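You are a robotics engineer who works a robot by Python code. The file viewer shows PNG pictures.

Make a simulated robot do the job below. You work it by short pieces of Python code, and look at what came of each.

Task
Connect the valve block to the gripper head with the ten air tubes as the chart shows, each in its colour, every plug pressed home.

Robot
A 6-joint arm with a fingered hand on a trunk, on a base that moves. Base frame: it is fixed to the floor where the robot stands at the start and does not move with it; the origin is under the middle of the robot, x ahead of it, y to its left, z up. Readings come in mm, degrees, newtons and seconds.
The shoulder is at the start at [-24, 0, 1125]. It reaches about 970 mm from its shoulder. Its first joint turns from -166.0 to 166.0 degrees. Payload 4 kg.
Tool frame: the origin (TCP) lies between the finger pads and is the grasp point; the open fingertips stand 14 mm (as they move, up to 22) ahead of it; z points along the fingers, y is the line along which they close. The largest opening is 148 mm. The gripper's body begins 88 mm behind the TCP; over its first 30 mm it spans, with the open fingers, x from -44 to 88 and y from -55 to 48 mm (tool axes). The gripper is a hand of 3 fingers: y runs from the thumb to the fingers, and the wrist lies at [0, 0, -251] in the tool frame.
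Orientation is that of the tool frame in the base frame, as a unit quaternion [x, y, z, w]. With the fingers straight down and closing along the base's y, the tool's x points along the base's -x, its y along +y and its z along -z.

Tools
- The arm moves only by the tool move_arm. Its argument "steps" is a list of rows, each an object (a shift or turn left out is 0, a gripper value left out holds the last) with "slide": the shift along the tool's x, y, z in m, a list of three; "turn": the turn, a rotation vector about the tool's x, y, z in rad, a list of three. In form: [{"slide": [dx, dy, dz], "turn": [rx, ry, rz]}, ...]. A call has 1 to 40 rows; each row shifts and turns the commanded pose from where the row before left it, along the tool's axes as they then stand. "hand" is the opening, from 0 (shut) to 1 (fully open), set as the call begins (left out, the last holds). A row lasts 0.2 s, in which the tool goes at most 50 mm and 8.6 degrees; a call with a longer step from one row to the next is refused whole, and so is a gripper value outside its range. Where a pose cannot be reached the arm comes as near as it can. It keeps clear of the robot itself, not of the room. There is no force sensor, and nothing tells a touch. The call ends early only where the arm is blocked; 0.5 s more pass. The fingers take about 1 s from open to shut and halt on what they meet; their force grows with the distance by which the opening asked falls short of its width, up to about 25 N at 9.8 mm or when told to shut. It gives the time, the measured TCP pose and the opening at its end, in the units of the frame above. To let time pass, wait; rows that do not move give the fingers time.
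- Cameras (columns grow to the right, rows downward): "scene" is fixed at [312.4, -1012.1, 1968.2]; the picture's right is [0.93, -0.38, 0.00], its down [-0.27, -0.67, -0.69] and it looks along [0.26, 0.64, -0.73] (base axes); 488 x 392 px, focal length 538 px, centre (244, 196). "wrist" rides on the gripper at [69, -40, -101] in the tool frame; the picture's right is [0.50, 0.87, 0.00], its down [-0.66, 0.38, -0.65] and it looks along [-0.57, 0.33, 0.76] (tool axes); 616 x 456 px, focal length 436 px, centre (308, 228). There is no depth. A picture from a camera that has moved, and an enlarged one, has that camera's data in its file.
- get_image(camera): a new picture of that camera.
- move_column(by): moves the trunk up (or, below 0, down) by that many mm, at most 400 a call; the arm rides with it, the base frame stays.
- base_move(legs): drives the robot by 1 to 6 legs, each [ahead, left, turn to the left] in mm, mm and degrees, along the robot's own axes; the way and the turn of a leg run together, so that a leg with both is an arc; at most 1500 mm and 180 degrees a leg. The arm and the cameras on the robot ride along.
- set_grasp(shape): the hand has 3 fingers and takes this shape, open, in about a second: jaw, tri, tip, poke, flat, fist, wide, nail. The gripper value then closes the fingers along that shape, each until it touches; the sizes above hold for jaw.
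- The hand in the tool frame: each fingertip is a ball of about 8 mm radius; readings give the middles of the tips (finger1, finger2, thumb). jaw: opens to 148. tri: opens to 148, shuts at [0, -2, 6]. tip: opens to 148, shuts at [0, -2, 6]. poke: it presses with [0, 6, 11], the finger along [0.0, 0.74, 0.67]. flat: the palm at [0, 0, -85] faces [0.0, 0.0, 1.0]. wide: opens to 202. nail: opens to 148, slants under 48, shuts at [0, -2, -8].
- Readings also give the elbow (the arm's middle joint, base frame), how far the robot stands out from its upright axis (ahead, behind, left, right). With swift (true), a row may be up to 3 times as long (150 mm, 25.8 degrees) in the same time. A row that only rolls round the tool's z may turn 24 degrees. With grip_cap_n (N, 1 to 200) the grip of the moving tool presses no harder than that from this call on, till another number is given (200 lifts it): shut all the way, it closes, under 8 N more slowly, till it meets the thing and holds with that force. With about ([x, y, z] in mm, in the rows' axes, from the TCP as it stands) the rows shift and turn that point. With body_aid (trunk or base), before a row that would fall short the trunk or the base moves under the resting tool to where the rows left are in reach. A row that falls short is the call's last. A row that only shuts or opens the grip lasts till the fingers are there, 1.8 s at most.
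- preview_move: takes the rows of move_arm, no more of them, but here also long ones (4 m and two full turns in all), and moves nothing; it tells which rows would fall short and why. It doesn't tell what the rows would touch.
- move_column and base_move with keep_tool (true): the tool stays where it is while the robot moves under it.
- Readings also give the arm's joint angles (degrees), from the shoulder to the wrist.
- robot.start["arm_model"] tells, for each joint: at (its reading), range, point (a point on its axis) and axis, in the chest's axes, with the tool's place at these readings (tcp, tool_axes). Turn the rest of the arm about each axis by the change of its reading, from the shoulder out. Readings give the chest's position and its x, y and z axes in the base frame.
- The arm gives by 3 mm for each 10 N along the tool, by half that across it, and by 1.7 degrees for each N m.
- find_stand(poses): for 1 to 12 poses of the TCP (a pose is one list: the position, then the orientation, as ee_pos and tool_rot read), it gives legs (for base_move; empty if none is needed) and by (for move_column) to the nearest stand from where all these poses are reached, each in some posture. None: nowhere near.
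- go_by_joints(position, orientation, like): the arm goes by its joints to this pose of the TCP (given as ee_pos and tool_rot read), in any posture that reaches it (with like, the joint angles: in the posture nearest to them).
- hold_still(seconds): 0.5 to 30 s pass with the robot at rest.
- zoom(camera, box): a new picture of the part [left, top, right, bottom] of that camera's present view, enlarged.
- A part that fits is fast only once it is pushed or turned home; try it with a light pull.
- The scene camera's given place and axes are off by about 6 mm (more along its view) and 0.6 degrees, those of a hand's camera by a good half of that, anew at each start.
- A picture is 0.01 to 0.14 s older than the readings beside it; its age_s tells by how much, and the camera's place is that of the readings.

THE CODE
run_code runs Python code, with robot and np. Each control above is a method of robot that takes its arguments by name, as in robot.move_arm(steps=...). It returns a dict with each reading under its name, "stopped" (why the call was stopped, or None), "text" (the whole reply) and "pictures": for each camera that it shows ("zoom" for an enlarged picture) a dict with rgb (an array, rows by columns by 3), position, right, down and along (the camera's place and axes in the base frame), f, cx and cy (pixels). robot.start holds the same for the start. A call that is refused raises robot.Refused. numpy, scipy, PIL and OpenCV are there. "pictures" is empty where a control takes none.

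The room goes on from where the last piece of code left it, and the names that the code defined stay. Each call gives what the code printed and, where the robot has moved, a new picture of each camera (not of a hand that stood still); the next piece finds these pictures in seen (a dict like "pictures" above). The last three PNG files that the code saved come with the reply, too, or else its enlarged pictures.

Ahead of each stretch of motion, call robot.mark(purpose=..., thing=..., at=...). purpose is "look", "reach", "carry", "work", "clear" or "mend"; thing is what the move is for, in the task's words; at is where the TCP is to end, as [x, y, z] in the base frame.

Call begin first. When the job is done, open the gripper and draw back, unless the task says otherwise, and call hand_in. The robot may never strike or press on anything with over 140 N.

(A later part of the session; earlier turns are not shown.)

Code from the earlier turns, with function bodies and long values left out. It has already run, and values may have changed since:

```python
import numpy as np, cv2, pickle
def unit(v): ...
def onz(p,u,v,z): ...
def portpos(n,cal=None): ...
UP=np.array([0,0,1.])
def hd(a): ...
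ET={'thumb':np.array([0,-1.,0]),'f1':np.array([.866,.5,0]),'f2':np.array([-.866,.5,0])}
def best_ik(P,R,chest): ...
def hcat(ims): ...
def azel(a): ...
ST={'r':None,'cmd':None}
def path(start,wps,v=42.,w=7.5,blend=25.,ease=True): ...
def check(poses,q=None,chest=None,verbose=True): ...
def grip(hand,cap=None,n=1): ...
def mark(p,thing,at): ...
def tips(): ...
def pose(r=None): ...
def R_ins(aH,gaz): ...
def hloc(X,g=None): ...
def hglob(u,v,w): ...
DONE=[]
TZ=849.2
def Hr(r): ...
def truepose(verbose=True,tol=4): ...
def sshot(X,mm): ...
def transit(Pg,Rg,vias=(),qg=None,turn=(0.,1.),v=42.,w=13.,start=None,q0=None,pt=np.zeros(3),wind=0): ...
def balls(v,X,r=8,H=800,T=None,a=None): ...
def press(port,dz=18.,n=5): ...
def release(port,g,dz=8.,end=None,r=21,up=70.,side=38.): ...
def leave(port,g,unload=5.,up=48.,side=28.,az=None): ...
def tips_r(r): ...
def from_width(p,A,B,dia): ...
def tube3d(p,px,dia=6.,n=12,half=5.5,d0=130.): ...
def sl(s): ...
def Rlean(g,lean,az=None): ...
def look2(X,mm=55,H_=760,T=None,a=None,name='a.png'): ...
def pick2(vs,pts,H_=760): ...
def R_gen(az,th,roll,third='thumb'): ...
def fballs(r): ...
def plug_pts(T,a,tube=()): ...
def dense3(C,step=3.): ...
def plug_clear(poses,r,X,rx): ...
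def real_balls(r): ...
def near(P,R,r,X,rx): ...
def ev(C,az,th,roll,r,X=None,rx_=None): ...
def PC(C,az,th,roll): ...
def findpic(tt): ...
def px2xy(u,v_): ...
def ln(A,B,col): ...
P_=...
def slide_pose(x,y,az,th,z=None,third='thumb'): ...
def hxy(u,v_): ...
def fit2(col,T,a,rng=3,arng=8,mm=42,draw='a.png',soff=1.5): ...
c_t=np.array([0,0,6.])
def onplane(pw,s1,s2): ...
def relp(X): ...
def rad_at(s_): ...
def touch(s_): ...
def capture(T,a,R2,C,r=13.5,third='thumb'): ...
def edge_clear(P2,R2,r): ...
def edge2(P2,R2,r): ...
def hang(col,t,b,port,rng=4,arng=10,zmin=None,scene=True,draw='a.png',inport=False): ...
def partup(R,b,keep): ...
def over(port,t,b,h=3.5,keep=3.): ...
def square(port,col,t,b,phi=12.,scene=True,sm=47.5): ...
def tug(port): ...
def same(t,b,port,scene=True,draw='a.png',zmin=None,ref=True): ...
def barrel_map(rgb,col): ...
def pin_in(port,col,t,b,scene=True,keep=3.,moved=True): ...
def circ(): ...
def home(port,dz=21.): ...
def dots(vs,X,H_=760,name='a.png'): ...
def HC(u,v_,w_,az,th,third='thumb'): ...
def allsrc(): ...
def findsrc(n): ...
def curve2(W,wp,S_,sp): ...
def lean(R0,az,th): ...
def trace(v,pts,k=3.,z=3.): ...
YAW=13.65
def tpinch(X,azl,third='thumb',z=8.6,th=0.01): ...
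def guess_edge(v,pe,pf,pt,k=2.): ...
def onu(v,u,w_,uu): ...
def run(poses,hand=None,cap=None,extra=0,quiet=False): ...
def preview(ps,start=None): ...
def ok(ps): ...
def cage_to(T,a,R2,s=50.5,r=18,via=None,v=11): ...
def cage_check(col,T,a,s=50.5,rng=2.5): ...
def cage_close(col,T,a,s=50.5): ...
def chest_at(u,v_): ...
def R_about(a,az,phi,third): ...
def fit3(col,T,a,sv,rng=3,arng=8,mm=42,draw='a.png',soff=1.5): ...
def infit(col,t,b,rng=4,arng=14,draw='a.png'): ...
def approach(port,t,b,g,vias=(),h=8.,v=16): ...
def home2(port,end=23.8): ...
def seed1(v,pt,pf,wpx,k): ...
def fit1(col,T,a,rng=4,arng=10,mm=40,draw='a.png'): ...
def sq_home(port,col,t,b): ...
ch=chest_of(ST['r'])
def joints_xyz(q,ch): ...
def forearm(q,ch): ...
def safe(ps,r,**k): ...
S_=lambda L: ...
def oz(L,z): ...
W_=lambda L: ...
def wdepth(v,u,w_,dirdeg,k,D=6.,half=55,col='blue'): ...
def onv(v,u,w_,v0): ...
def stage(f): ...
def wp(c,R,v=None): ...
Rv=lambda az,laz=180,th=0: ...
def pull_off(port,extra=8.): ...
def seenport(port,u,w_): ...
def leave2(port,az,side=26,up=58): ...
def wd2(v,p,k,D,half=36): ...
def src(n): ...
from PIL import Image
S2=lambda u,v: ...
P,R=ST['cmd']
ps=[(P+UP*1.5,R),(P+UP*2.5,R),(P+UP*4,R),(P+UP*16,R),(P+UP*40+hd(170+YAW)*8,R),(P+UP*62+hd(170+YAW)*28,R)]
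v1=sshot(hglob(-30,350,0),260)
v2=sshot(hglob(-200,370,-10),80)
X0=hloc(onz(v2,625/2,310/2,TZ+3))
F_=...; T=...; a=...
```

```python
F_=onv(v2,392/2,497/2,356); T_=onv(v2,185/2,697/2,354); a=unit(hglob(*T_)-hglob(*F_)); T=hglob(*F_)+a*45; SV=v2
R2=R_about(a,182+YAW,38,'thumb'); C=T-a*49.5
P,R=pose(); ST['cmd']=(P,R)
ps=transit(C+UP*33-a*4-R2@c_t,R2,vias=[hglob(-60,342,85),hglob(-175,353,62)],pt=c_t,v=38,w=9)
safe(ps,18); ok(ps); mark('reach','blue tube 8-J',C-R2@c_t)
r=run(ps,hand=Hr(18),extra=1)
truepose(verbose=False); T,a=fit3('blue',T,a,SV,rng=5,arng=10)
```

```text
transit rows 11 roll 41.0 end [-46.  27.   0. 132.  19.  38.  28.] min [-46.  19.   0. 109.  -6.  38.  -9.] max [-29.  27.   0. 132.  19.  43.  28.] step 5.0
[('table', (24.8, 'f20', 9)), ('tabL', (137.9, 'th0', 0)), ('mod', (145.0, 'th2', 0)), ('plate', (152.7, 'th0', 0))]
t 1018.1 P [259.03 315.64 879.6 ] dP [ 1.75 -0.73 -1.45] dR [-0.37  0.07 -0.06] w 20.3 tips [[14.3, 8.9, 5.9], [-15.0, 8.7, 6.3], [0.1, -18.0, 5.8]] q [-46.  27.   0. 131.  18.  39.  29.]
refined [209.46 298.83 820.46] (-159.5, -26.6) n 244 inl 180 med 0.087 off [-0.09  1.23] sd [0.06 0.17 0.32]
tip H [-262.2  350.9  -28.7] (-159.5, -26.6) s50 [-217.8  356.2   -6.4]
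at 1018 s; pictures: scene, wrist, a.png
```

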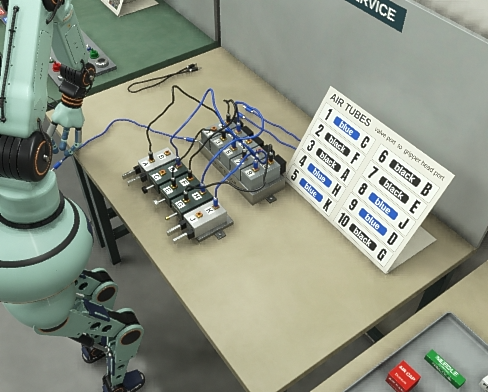

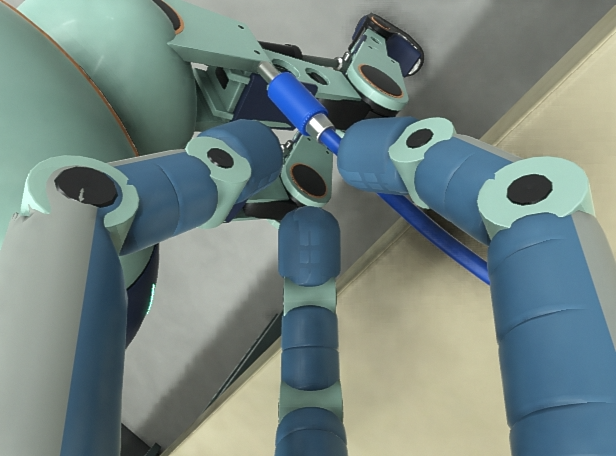

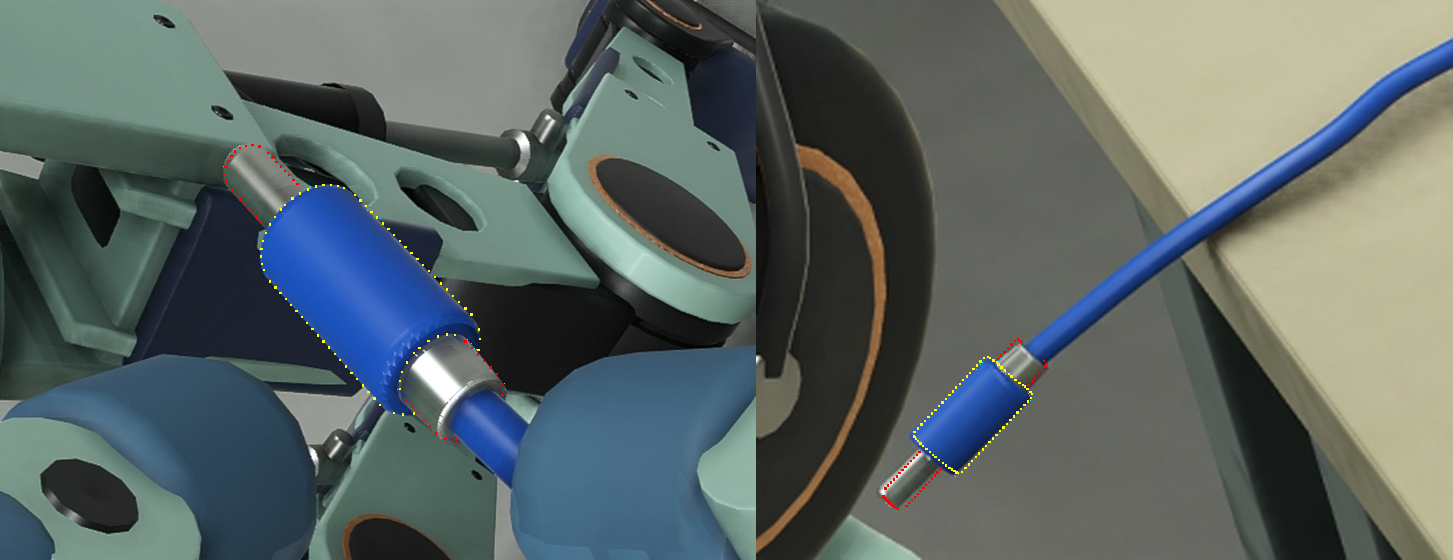

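```python
C=T-a*49.5
for phi in (36,38):
  for az in (183,184,185,186,187):
    R2=R_about(a,az+YAW,phi,'thumb'); print(phi,az,edge2(C-R2@c_t,R2,18),near(C-R2@c_t,R2,18,*plug_pts(T,a))[:2])
R2=R_about(a,185+YAW,37,'thumb'); assert edge2(C-R2@c_t,R2,18).min()>2.5
cage_to(T,a,R2,s=49.5,r=18,via=[C+UP*14-a*2],v=9)
T,a=cage_check('blue',T,a,s=49.5)
```

```text
36 183 [3.2 7.1] (0.1, 'th0')
36 184 [4.4 6.1] (0.1, 'th0')
36 185 [5.7 4.9] (0.1, 'th0')
36 186 [6.9 3.7] (0.1, 'th0')
36 187 [8.2 2.5] (0.1, 'th0')
38 183 [4.5 8. ] (-0.3, 'th0')
38 184 [5.7 7. ] (-0.3, 'th0')
38 185 [7. 6.] (-0.3, 'th0')
38 186 [8.3 4.8] (-0.3, 'th0')
38 187 [9.5 3.6] (-0.3, 'th0')
transit rows 6 roll -2.0 end [-48.  33.   0. 130.  17.  36.  28.] min [-48.  27.   0. 130.  17.  36.  28.] max [-46.  33.   0. 131.  18.  39.  29.] step 1.0
[(22.5, 'f10'), (17.2, 'f10'), (12.6, 'f10'), (8.6, 'th0'), (2.4, 'th0'), (-0.1, 'th0')]
[('table', (4.1, 'f21', 5)), ('bar', (166.9, 'f22', 0)), ('plate', (176.4, 'f22', 0)), ('carrier', (176.5, 'f22', 0))]
t 1019.7 P [253.14 313.99 849.07] dP [-0.21 -1.51  1.11] dR [0.47 0.12 0.08] w 20.3 tips [[14.3, 8.9, 5.9], [-15.0, 8.7, 6.3], [0.1, -18.0, 5.8]] q [-48.  32.   0. 130.  17.  36.  28.]
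refined [209.13 296.74 821.29] (-160.8, -25.3) n 267 inl 212 med 0.065 off [-0.96 -0.65] sd [0.06 0.22 0.35]
tip H [-263.   348.9  -27.9] (-160.8, -25.3) s50 [-218.   353.3   -6.5]
f1: s 55.2 lat -15.5 up -6.5 z -10.2 | f2: s 55.3 lat 13.7 up -5.0 z -8.8 | th: s 38.9 lat -2.2 up 15.4 z 2.6 r [16.8 17.3 18. ] tz [5.9 6.3 5.8]
centre off: along -0.1 tool xy [ 1.2 -1.3 -1. ]
at 1020 s; pictures: scene, wrist, a.png
```

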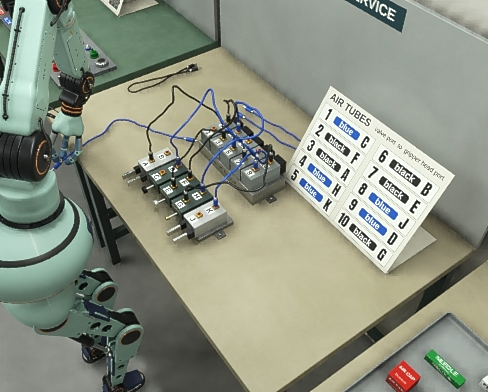

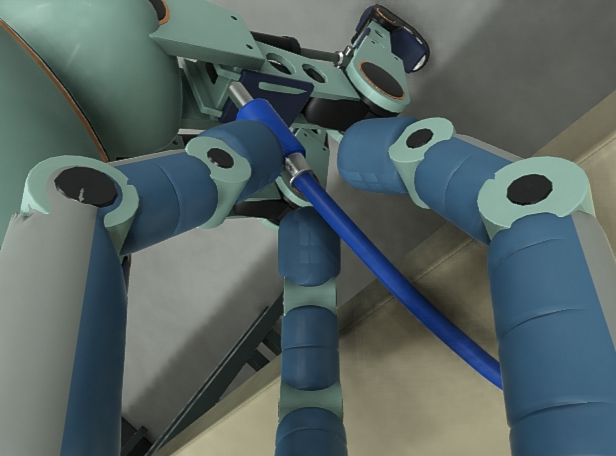

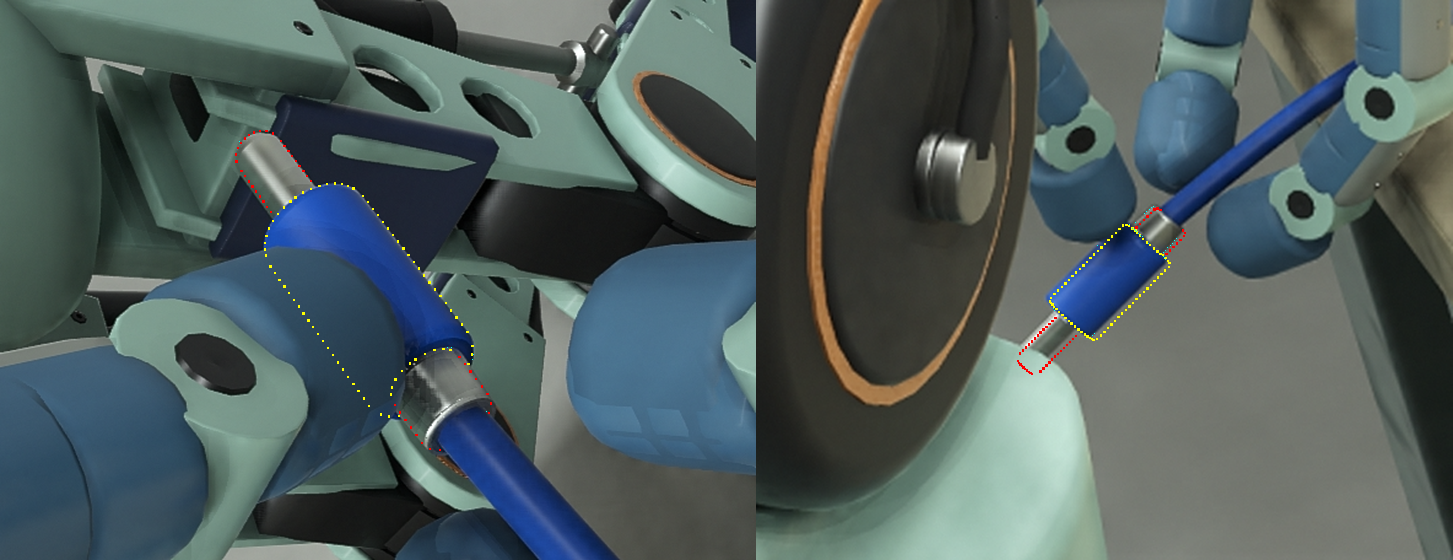

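```python
grip(0,14)
b=unit(np.array([0,0,1.])+ET['thumb']*np.tan(np.radians(25))); t=c_t+b*53; t,b=infit('blue',t,b)
```

```text
t 1021.0 P [253.16 313.84 849.24] dP [-0.19 -1.67  1.29] dR [0.49 0.12 0.1 ] w 0.3 tips [[9.7, 3.3, 8.0], [-9.2, 2.7, 8.9], [-0.1, -10.0, 5.2]] q [-48.  32.   0. 130.  17.  36.  28.]
t [  5.37 -29.06  51.62] b [ 0.06 -0.55  0.83] phi 33.6 s 52.8
at 1021 s; pictures: scene, wrist, a.png
```

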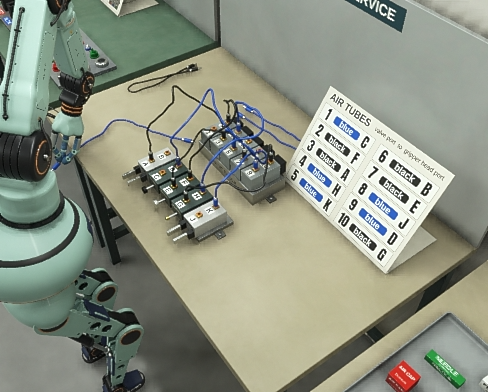

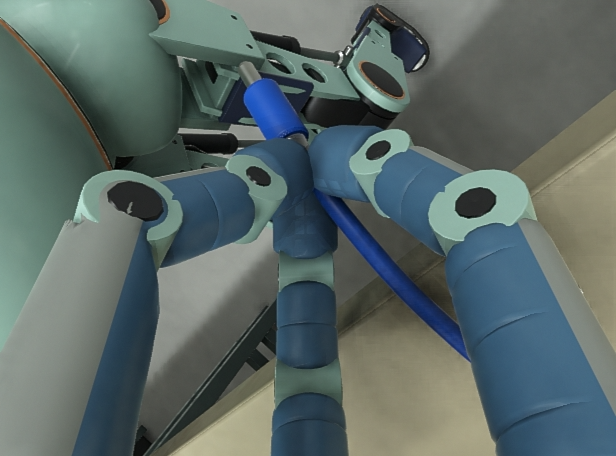

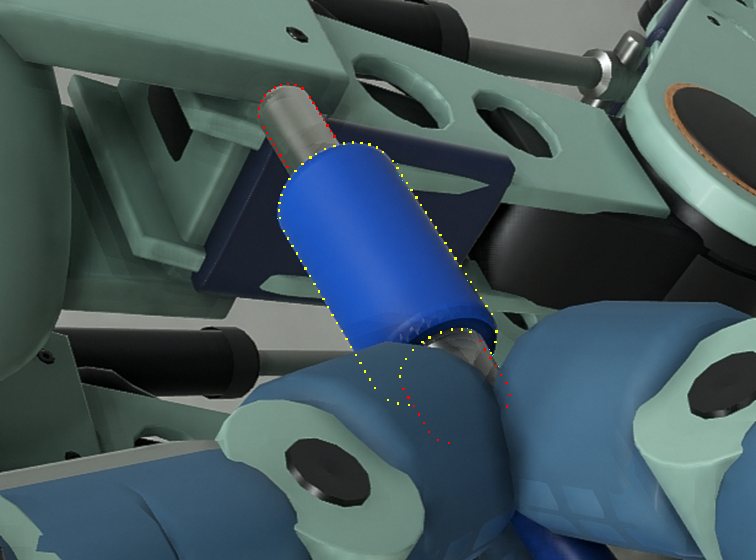

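```python
P,R=pose(); ST['cmd']=(P,R)
ps=path((P,R),[wp((-220,354,110),R),wp((-195,345,300),Rv(165,180,24)),wp((-128,320,482),Rv(128,180,19))],v=34,w=9)
Q=check(ps,verbose=False)[1]; print(np.round(Q[::3]))
safe(ps[2:],10,q=Q[2]); ok(ps); mark('carry','blue tube 8-J',ps[-1][0])
r=run(ps)
v1=sshot(hglob(-60,280,200),330); Image.fromarray(v1['rgb']).resize((976,784)).save('a.png')
```

```text
[[-48.  32.   0. 130.  17.  36.  28.]
 [-49.  21.   0. 131.  14.  46.  33.]
 [-49.   7.   0. 128.  13.  60.  42.]
 [-47.  -3.   0. 122.  12.  75.  53.]
 [-45.  -8.   0. 110.  11.  89.  69.]
 [-42.  -8.   0.  93.   9. 104.  87.]]
Traceback (most recent call last):
  File "code564", line 4, in <module>
    safe(ps[2:],10,q=Q[2]); ok(ps); mark('carry','blue tube 8-J',ps[-1][0])
    ~~~~^^^^^^^^^^^^^^^^^^
  File "code419", line 3, in safe
    _safe0(ps,r,**k); Q=check(ps,q=k.get('q'),verbose=False)[1]; f=[forearm(q,ch) for q in Q[1:]]
    ~~~~~~^^^^^^^^^^
TypeError: safe() got an unexpected keyword argument 'q'
at 1021 s; pictures: none, as the robot has not moved
```

```python
safe(ps,10); ok(ps); mark('carry','blue tube 8-J',ps[-1][0])
r=run(ps)
v1=sshot(hglob(-60,280,200),330); Image.fromarray(v1['rgb']).resize((976,784)).save('a.png')
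```

```text
[('table', (17.6, 'f21', 0)), ('bar', (174.7, 'f22', 0)), ('plate', (183.0, 'f22', 0)), ('carrier', (185.5, 'f22', 0))]
t 1025.2 P [ 346.79  301.87 1339.09] dP [-2.26  0.91  2.22] dR [-0.3  -0.02 -0.03] w 0.3 tips [[9.0, 2.8, 7.6], [-6.8, 3.0, 8.1], [0.3, -7.3, 6.1]] q [-42.  -6.   0.  84.   8. 110.  96.]
at 1027 s; pictures: scene, wrist, a.png
```

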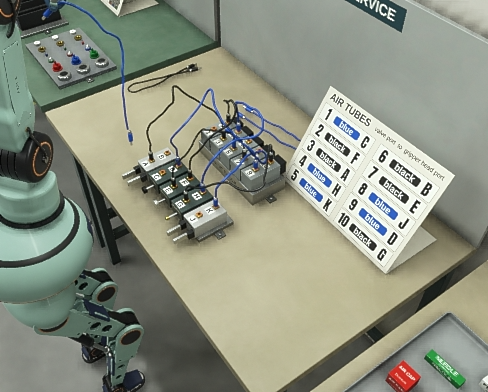

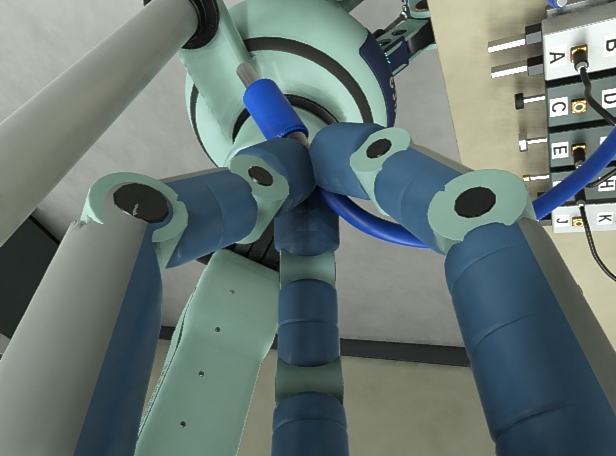

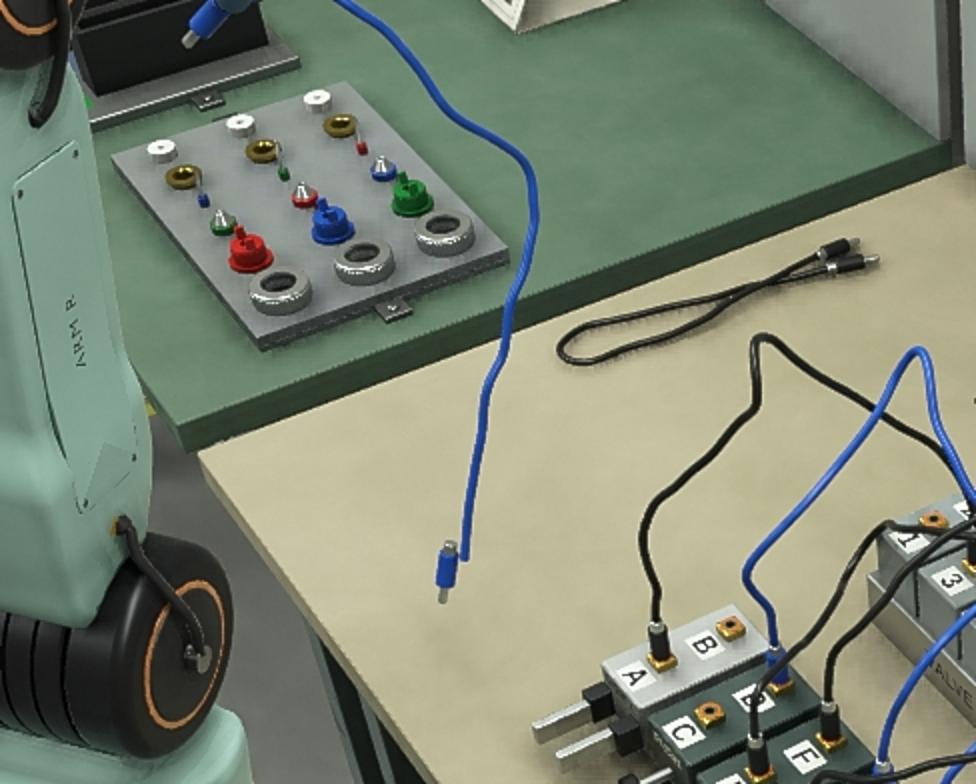

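```python
P,R=pose(); ST['cmd']=(P,R)
t,b=infit('blue',t,b)
Rj=R_ins(b,-138+YAW)
ps=path((P,R),[wp((-135,170,478),Rv(80,180,15)),wp((-130,10,470),Rv(50,180,14)),wp((-148,-150,435),Rv(38,200,20)),wp((-168,-210,300),Rj)],v=34,w=9)
Q=check(ps,verbose=False)[1]; print(np.round(Q[::3]),Q[-1].round())
safe(ps,10); ok(ps); mark('carry','blue tube 8-J',ps[-1][0])
r=run(ps,extra=1)
v1=sshot(hglob(-100,-180,100),300); Image.fromarray(v1['rgb']).resize((976,784)).save('b.png')
P,R=truepose(verbose=False); T,a=fit2('blue',P+R@t,R@b,rng=4,arng=12); t,b=R.T@(T-P),R.T@a; print(t,b,np.degrees(np.arccos(b[2])))
```

```text
t [  4.27 -29.24  52.13] b [ 0.02 -0.56  0.83] phi 33.9 s 53.8
[[-42.  -6.   0.  84.   8. 110.  96.]
 [-33. -13.   0.  91.   6. 110. 106.]
 [-17. -20.   0.  97.   2. 110. 116.]
 [  7. -21.   0.  98.  -1. 110. 110.]
 [ 28. -17.   0.  97.  -5. 106. 103.]
 [ 40. -11.   0.  96. -11.  98.  98.]
 [ 41.  -8.   0. 108. -21.  83. 101.]
 [ 40.  -4.   0. 118. -31.  69. 110.]] [ 40.  -4.   0. 118. -31.  69. 110.]
[('plugG', (242.8, 'th2', 20)), ('plugK', (249.7, 'th2', 20)), ('mod', (251.8, 'th0', 20)), ('bar', (255.3, 'th0', 20))]
t 1035.6 P [ 433.85 -216.04 1152.27] dP [-1.4   5.17 -1.91] dR [ 0.28 -0.19  0.11] w 0.3 tips [[9.4, 2.4, 8.3], [-6.8, 3.0, 8.1], [0.3, -7.3, 6.1]] q [ 39.  -5.   0. 119. -31.  69. 110.]
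refined [ 432.89 -221.88 1091.23] (43.5, -89.0) n 272 inl 206 med 0.056 off [ 0.88 -0.06] sd [0.22 0.1  0.22]
tip H [-168.  -207.9  242. ] (43.5, -89.0) s50 [-168.8 -208.3  292. ]
f1: s 55.3 lat -7.0 up 1.6 z 297.4 | f2: s 56.2 lat 8.6 up -2.7 z 298.2 | th: s 51.9 lat 4.1 up 8.3 z 294.0 r [9.7 7.4 7.3] tz [8.3 8.1 6.1]
[  3.63 -29.17  53.93] [ 0.03 -0.57  0.82] 34.55589301269557
at 1039 s; pictures: scene, wrist, b.png, a.png
```

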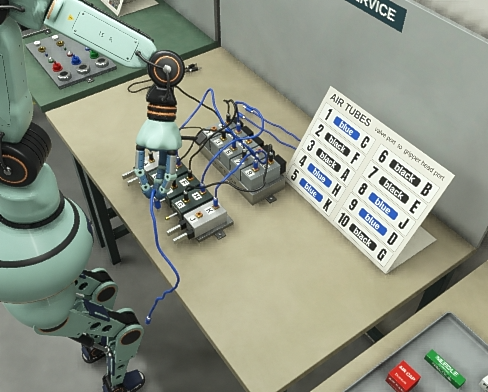

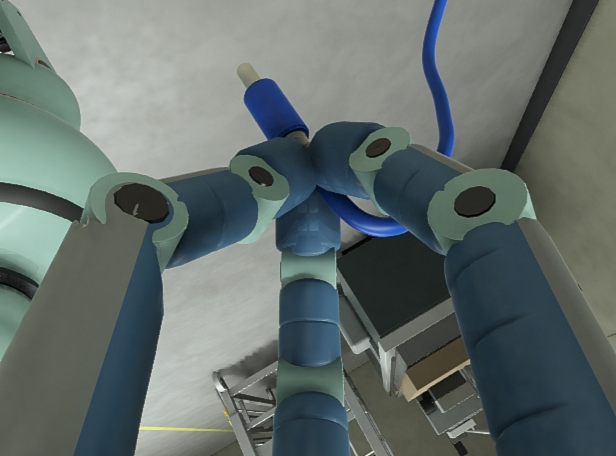

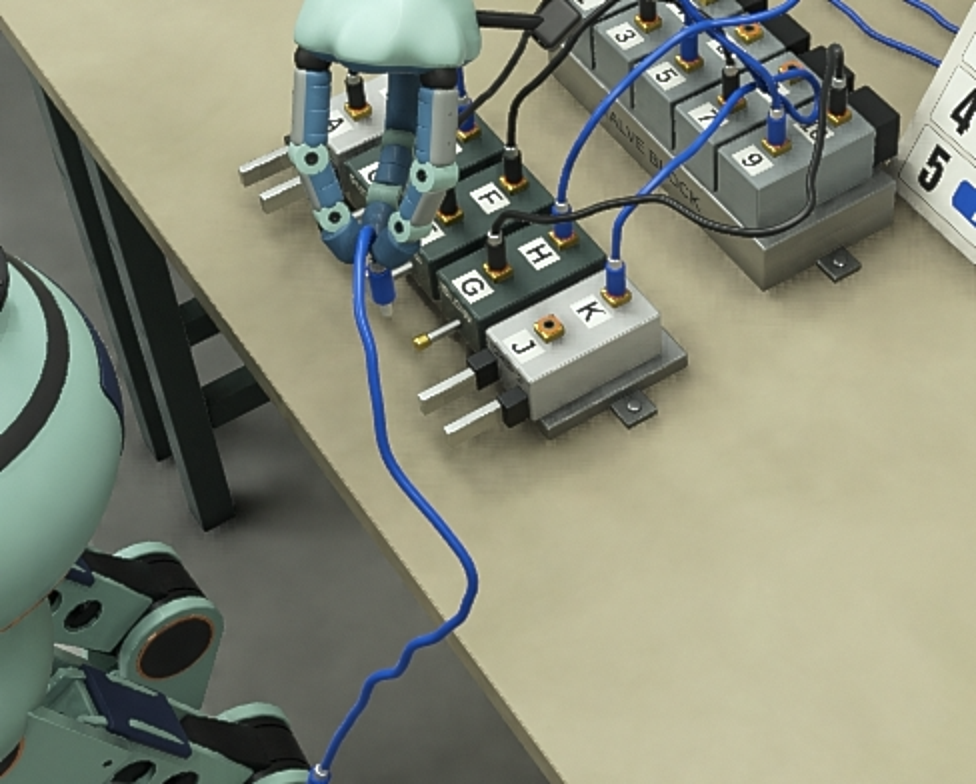

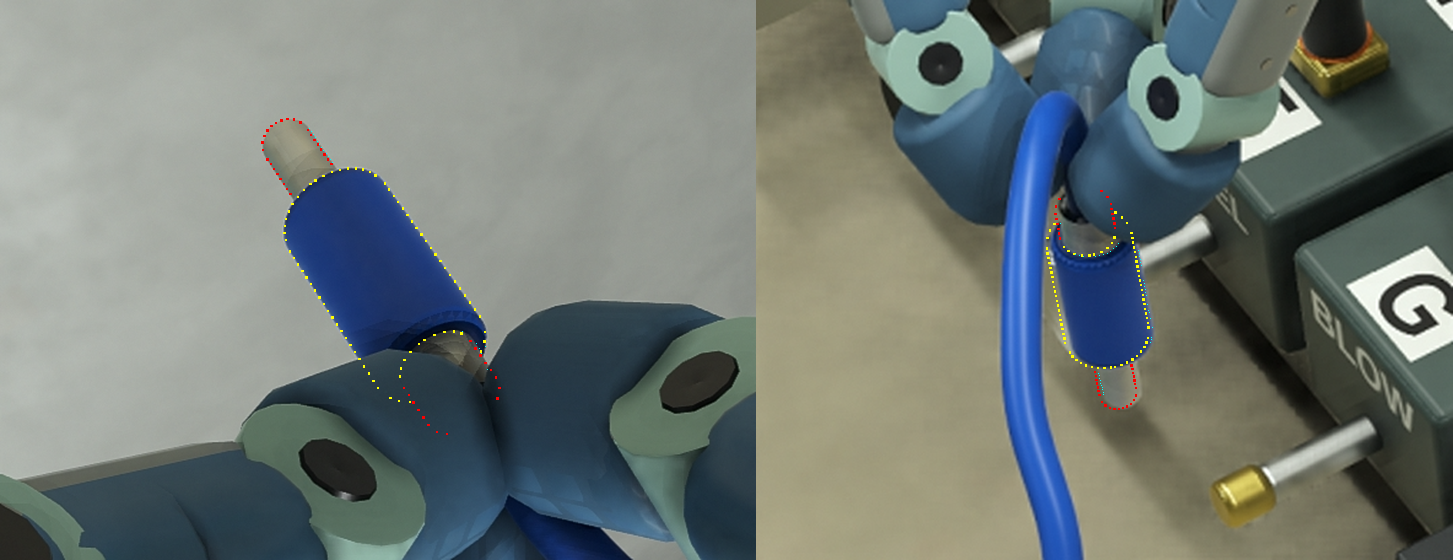

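```python
approach('J',t,b,-138+YAW,[hglob(-120,-190,150),hglob(-62,-156,90)],h=9,v=20)
t,b=hang('blue',t,b,'J')
```

```text
transit rows 17 roll -0.0 end [ 17.  22.   0. 113. -31.  61. 139.] min [ 17.  -5.   0. 113. -33.  59. 110.] max [ 39.  22.   0. 121. -31.  69. 139.] step 3.0
[('plugH', (33.7, 'th2', 16)), ('plugK', (35.0, 'th0', 16)), ('plugG', (40.8, 'th0', 16)), ('fitJ', (48.5, 'th0', 16))]
t 1043.1 P [ 555.09 -107.8   983.25] dP [ 1.33 -3.64 -1.22] dR [ 0.27 -0.13 -0.38] w 0.3 tips [[8.8, 2.6, 8.1], [-6.8, 3.0, 8.1], [0.3, -7.3, 6.1]] q [ 17.  22.   0. 112. -31.  62. 139.]
refined [ 553.02 -114.45  924.03] (43.0, -89.2) n 213 inl 151 med 0.073 off [-0.13  0.07] sd [0.18 0.08 0.18]
t [  3.4  -27.76  52.77] b [ 0.03 -0.57  0.82] phi 35.1 tip-port [ 1.   -3.66  9.6 ] lean [0.6  0.56]
at 1045 s; pictures: scene, wrist, a.png
```

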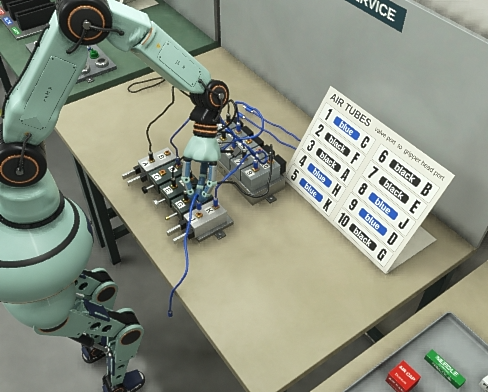

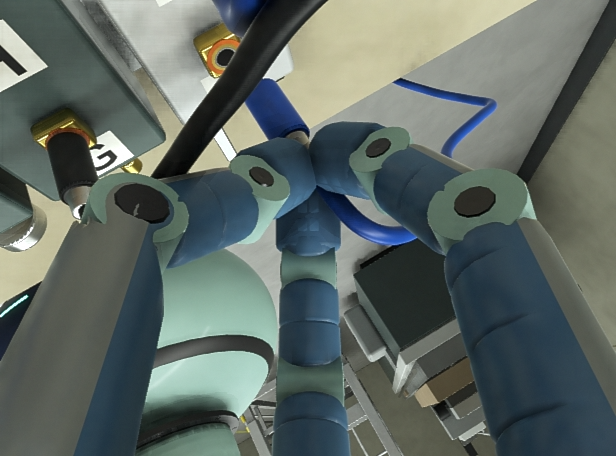

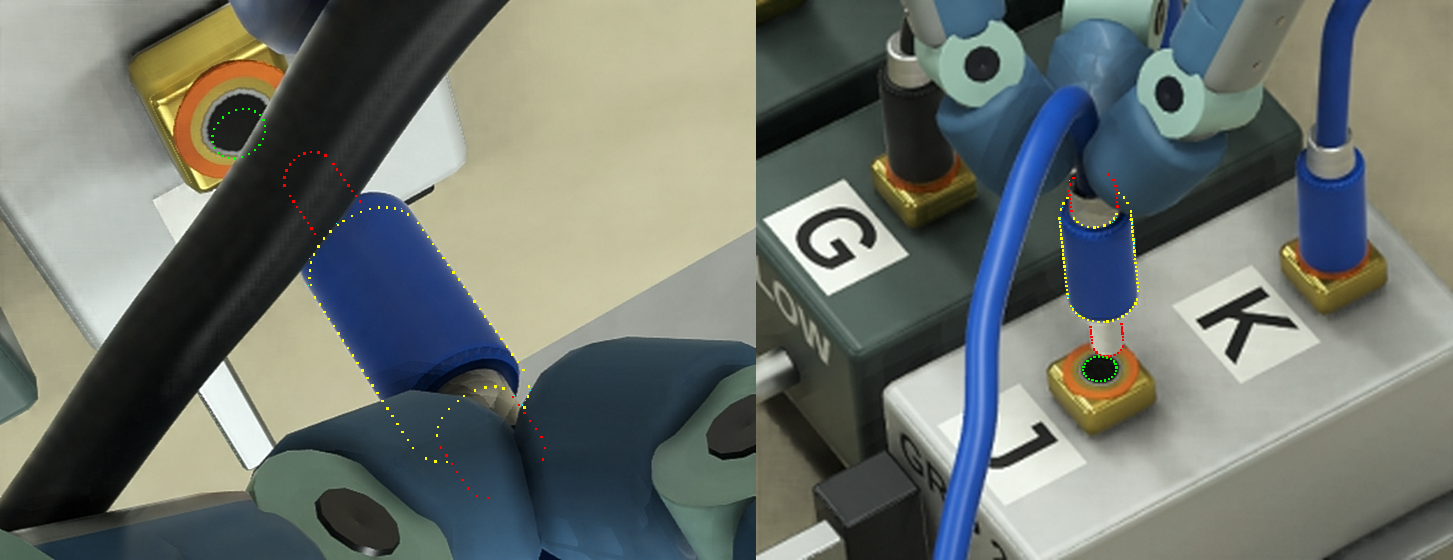

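```python
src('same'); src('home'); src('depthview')
t_old=np.array([3.63,-29.17,53.93]); b_old=unit(np.array([0.03,-0.57,0.82]))
P,R=truepose(verbose=False); T,a=P+R@t_old,R@b_old; print(T-portpos('J'))
hcat([balls(v_,[],T=T,a=a,H=560) for v_ in ST['vs']]).save('a.png')
```

```text
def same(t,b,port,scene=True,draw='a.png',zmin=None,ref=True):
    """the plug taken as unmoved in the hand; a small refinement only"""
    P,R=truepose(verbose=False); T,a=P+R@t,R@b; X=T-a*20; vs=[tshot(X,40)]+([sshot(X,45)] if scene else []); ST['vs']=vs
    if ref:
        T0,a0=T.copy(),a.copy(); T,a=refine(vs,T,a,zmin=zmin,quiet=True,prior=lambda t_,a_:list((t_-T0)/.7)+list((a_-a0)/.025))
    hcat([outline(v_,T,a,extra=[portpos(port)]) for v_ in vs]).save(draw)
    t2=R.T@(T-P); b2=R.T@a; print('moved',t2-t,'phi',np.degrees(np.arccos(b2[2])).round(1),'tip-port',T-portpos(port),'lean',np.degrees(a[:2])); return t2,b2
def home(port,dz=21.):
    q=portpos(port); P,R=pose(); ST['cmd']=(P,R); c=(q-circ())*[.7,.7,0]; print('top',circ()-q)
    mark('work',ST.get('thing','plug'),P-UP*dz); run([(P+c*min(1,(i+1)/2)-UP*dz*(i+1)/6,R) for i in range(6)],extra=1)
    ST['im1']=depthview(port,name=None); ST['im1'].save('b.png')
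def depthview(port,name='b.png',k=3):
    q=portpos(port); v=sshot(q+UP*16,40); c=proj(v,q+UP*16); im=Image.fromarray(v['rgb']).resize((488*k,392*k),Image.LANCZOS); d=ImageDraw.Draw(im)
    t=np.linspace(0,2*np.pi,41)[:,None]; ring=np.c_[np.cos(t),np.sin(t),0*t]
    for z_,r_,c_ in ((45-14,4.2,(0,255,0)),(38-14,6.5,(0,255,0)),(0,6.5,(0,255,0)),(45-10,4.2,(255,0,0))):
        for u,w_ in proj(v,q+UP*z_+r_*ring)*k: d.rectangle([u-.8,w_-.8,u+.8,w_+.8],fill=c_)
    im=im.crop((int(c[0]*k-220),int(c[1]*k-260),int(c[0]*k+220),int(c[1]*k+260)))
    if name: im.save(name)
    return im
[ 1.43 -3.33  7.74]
at 1045 s; pictures: a.png
```

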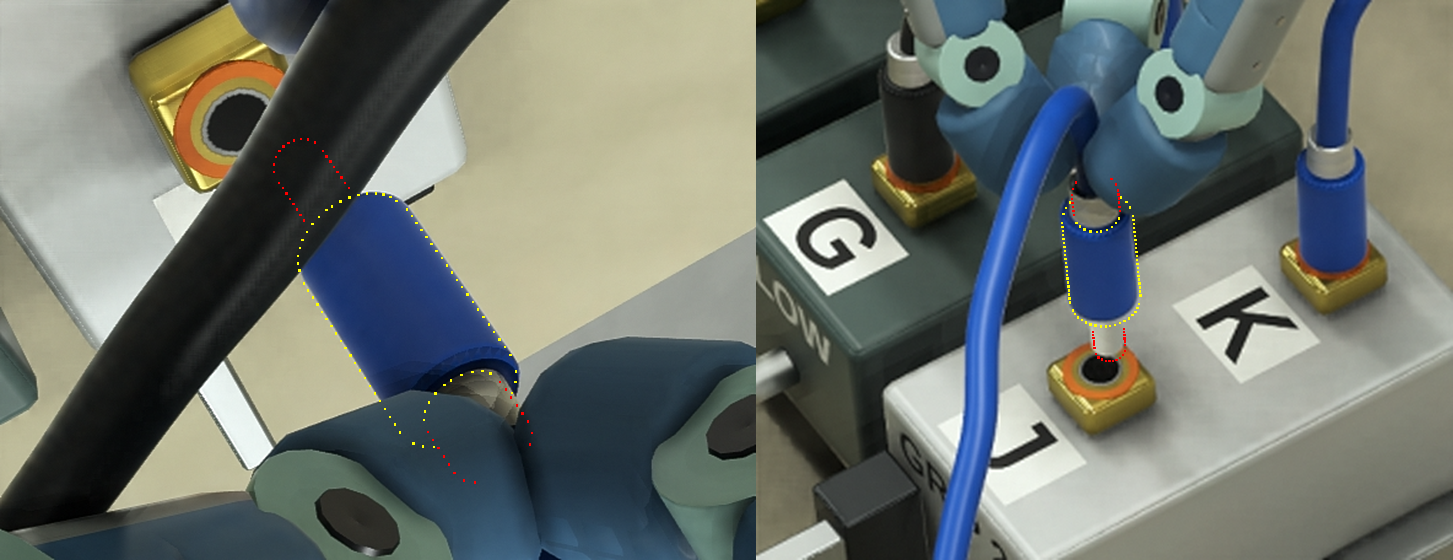

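```python
t,b=t_old,b_old
dq=seenport('J',237,125)
P,R=pose(); ST['cmd']=(P,R); q=portpos('J')+dq*.7; d=q-(P+R@t); print(d)
mark('carry',ST['thing'],P+d-UP*6)
run([(P+d*[.85,.85,0]+UP*(d[2]+3.5),R)],extra=1,quiet=True)
t,b=same(t,b,'J',ref=False); print((P_:=pose())[0]+P_[1]@t-q)
```

```text
port seen off by [1.2 0.1 0. ]
[-0.58  3.39 -7.74]
moved [ 0. -0. -0.] phi 34.8 tip-port [-0.2  -1.26  4.15] lean [0.52 0.28]
[-1.05 -1.31  4.15]
at 1046 s; pictures: scene, wrist, a.png
```

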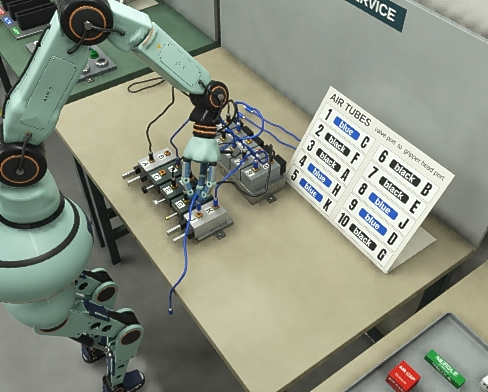

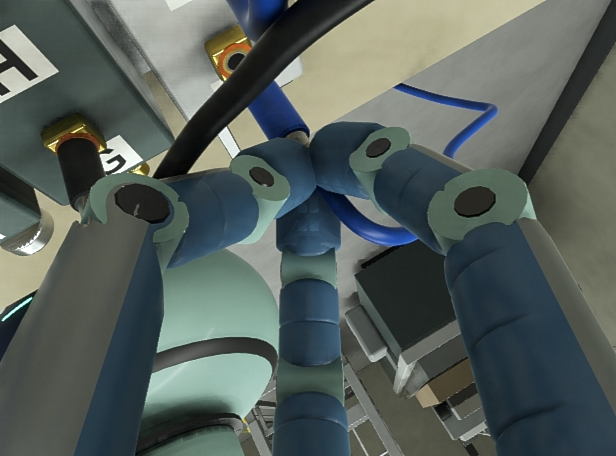

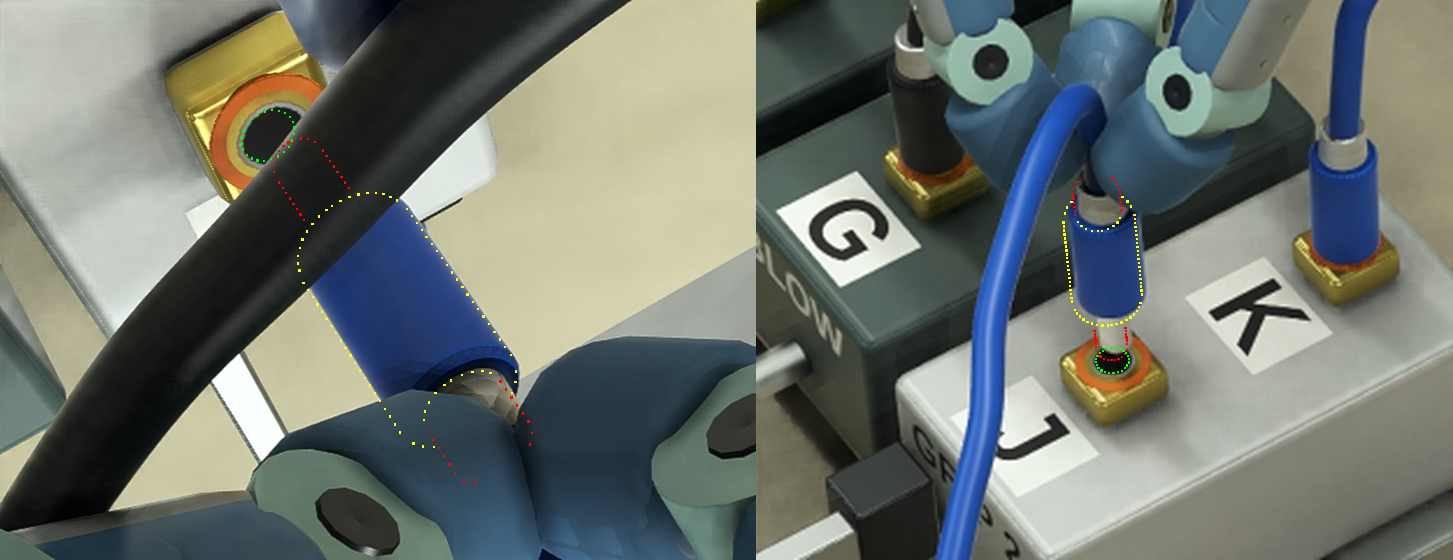

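```python
P,R=pose(); t=t+R.T@np.array([0.1,0.4,0.6])
t,b=pin_in('J','blue',t,b,moved=False)
```

```text
refined [ 552.3 -110.4  909.3] (76.3, -88.4) n 177 inl 118 med 0.09 off [-0.02 -0.18] sd [0.22 0.1  0.17]
t [  3.67 -29.25  51.96] b [ 0.01 -0.59  0.81] phi 36.3 tip-port [ 0.29  0.39 -5.13] lean [0.37 1.54]
at 1048 s; pictures: scene, wrist, a.png
```

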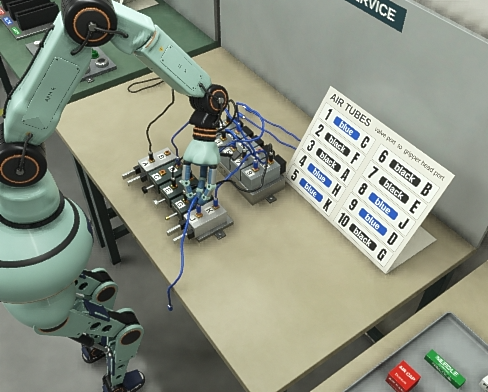

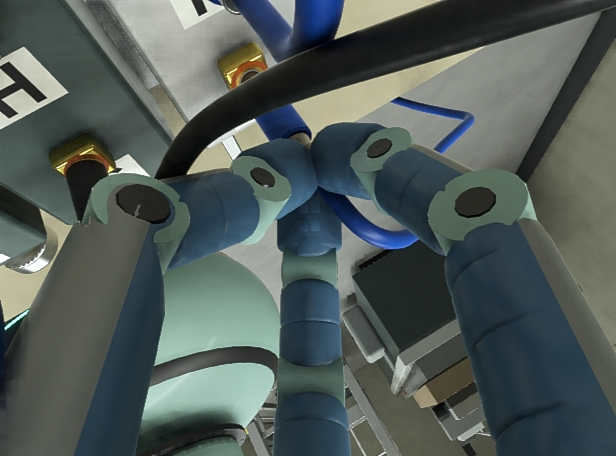

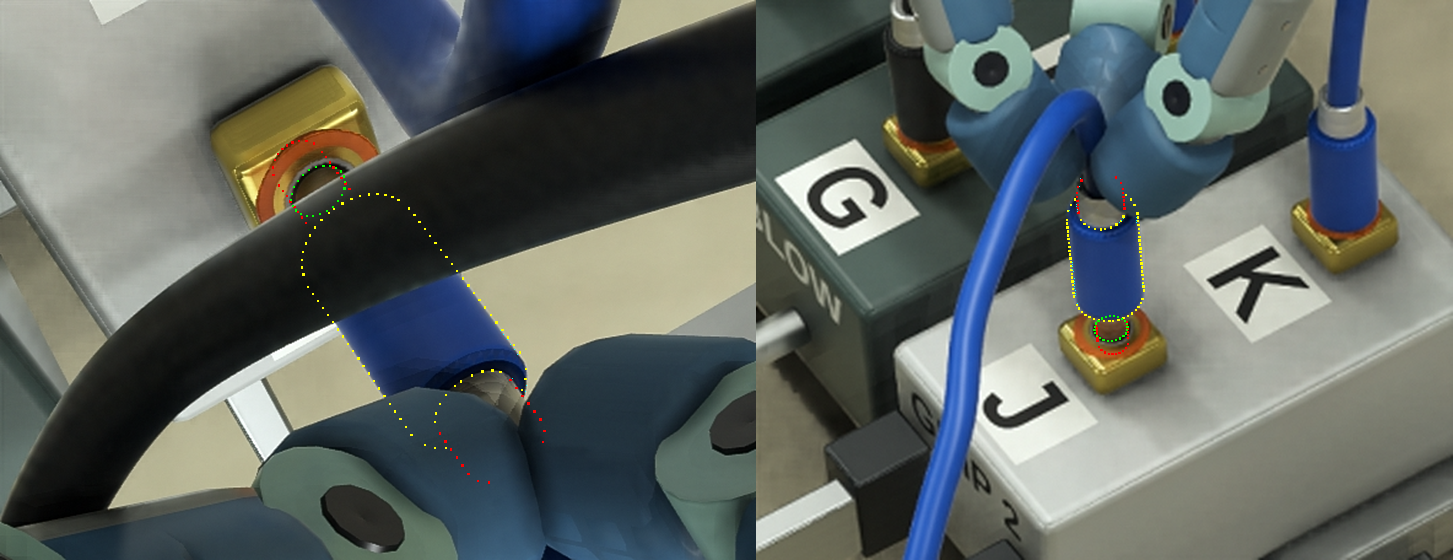

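```python
t,b=square('J','blue',t,b,phi=12); print(circ()-portpos('J'))
```

```text
refined [ 552.65 -110.87  906.3 ] (-19.8, -89.3) n 169 inl 129 med 0.066 off [-0.42 -0.18] sd [0.17 0.04 0.29]
t [  4.23 -10.83  60.17] b [ 0.02 -0.22  0.98] phi 12.6 tip-port [ 0.64 -0.09 -8.13] lean [ 0.61 -0.22]
[-1.78  0.27 46.28]
at 1050 s; pictures: scene, wrist, a.png
```

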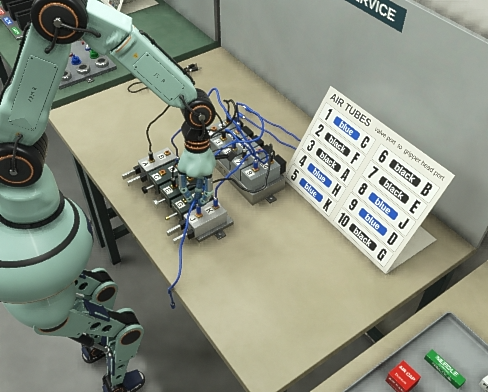

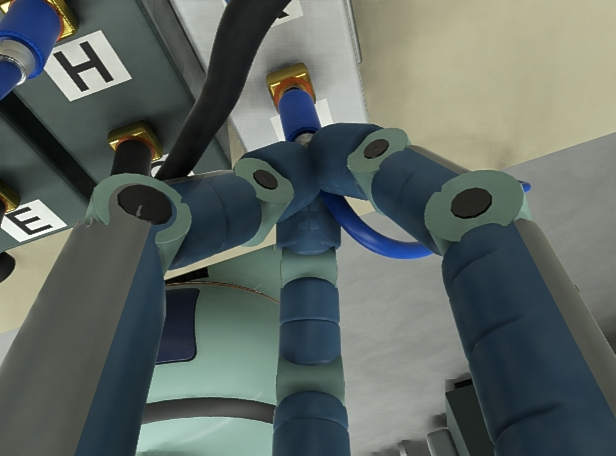

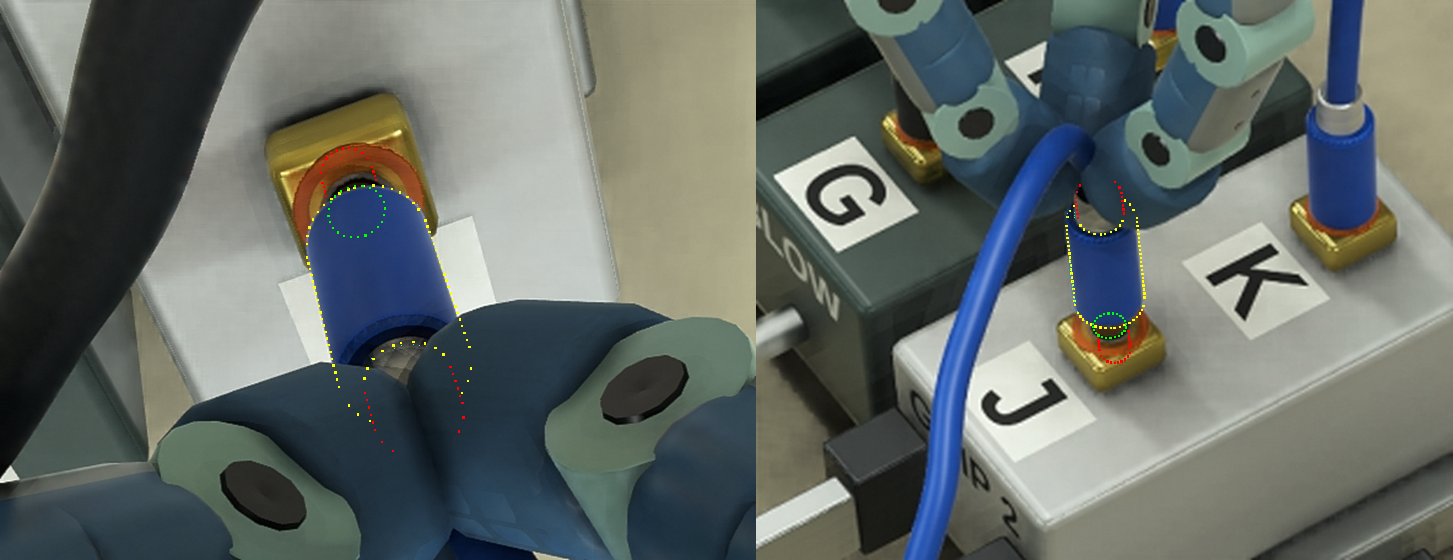

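```python
home2('J',end=24.3)
```

```text
top [-1.78  0.27 46.28]
t 1052.0 P [ 551.8  -105.34  956.28] dP [-0.28  1.79 10.83] dR [ 0.13 -0.51 -0.13] w 0.3 tips [[9.3, 4.0, 6.7], [-7.0, 4.6, 7.6], [0.3, -4.5, 3.3]] q [ 28.  17.   0. 120. -12.  41. 118.]
[-1.45  1.62 36.68]
at 1052 s; pictures: scene, wrist, b.png
```

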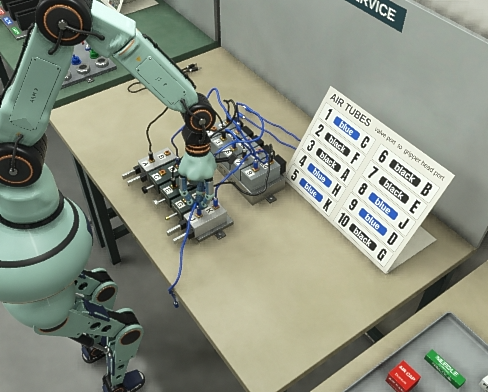

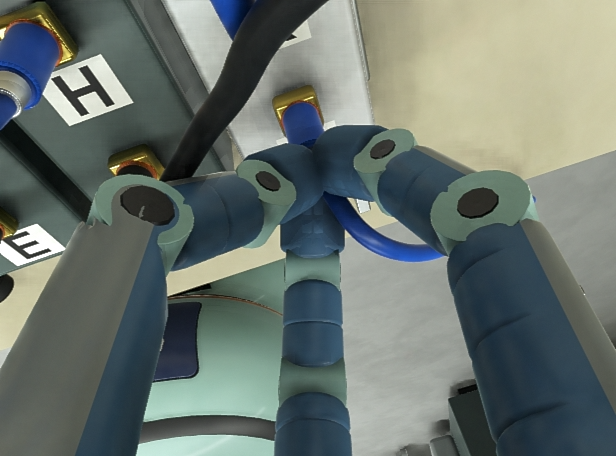

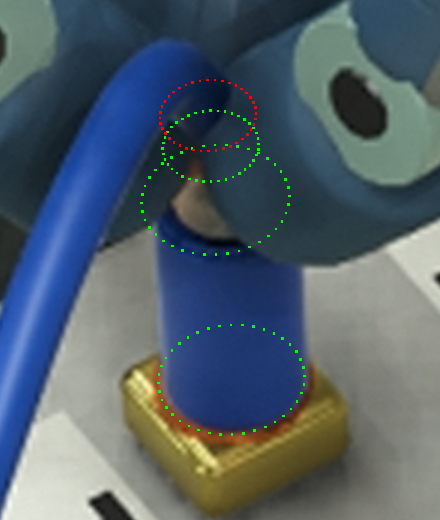

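```python
pull_off('J',extra=7.8); print(circ()-portpos('J'))
```

```text
t 1053.3 P [ 551.24 -106.76  963.39] dP [-0.84  0.37 -0.69] dR [ 0.43 -0.15 -0.07] w 0.3 tips [[9.1, 1.8, 8.2], [-6.4, 2.5, 8.7], [0.2, -4.4, 4.5]] q [ 28.  16.   0. 120. -12.  42. 116.]
[-1.63  0.5  42.39]
at 1053 s; pictures: scene, wrist, b.png
```

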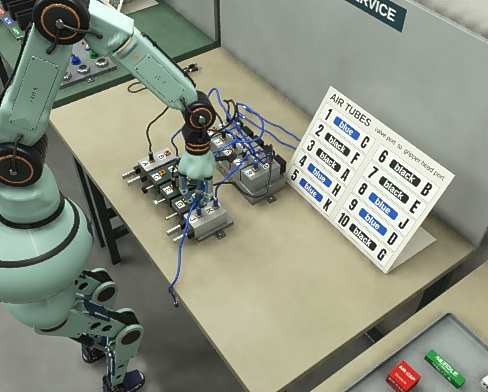

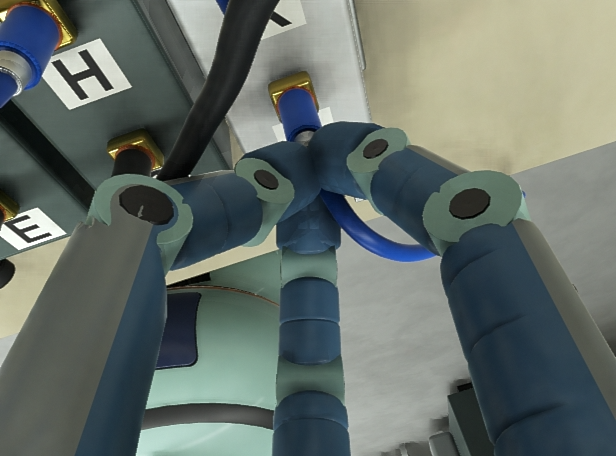

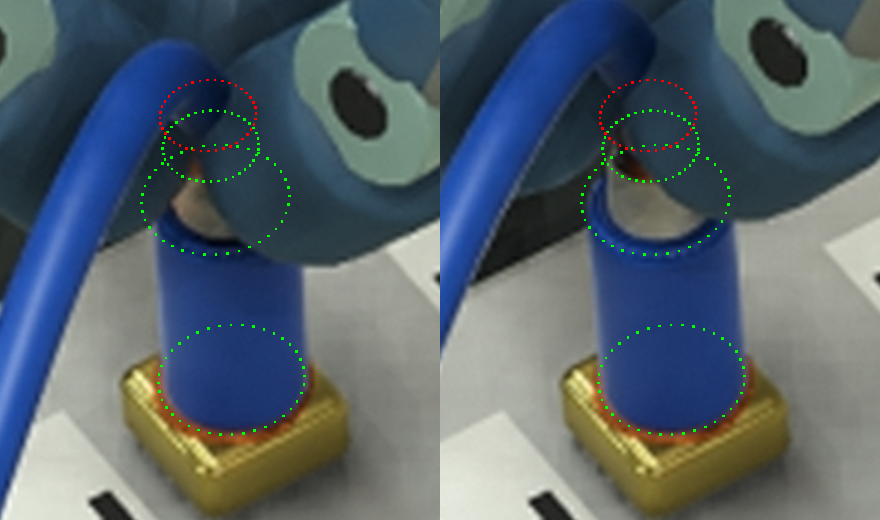

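```python
print(DONE, circ()-portpos('J'), tips())
v1=sshot(hglob(-120,-200,0),260); Image.fromarray(v1['rgb']).resize((976,784)).save('a.png')
```

```text
['7', 'E', 'K', '5', 'G', 'D', '9', '10', 'A', '3', 'H', '4', 'F', '2'] [-1.63  0.5  42.39] [[ 557.   -114.51  955.64]
 [ 543.49 -106.87  955.47]
 [ 553.17 -103.99  958.07]]
at 1053 s; pictures: a.png
```

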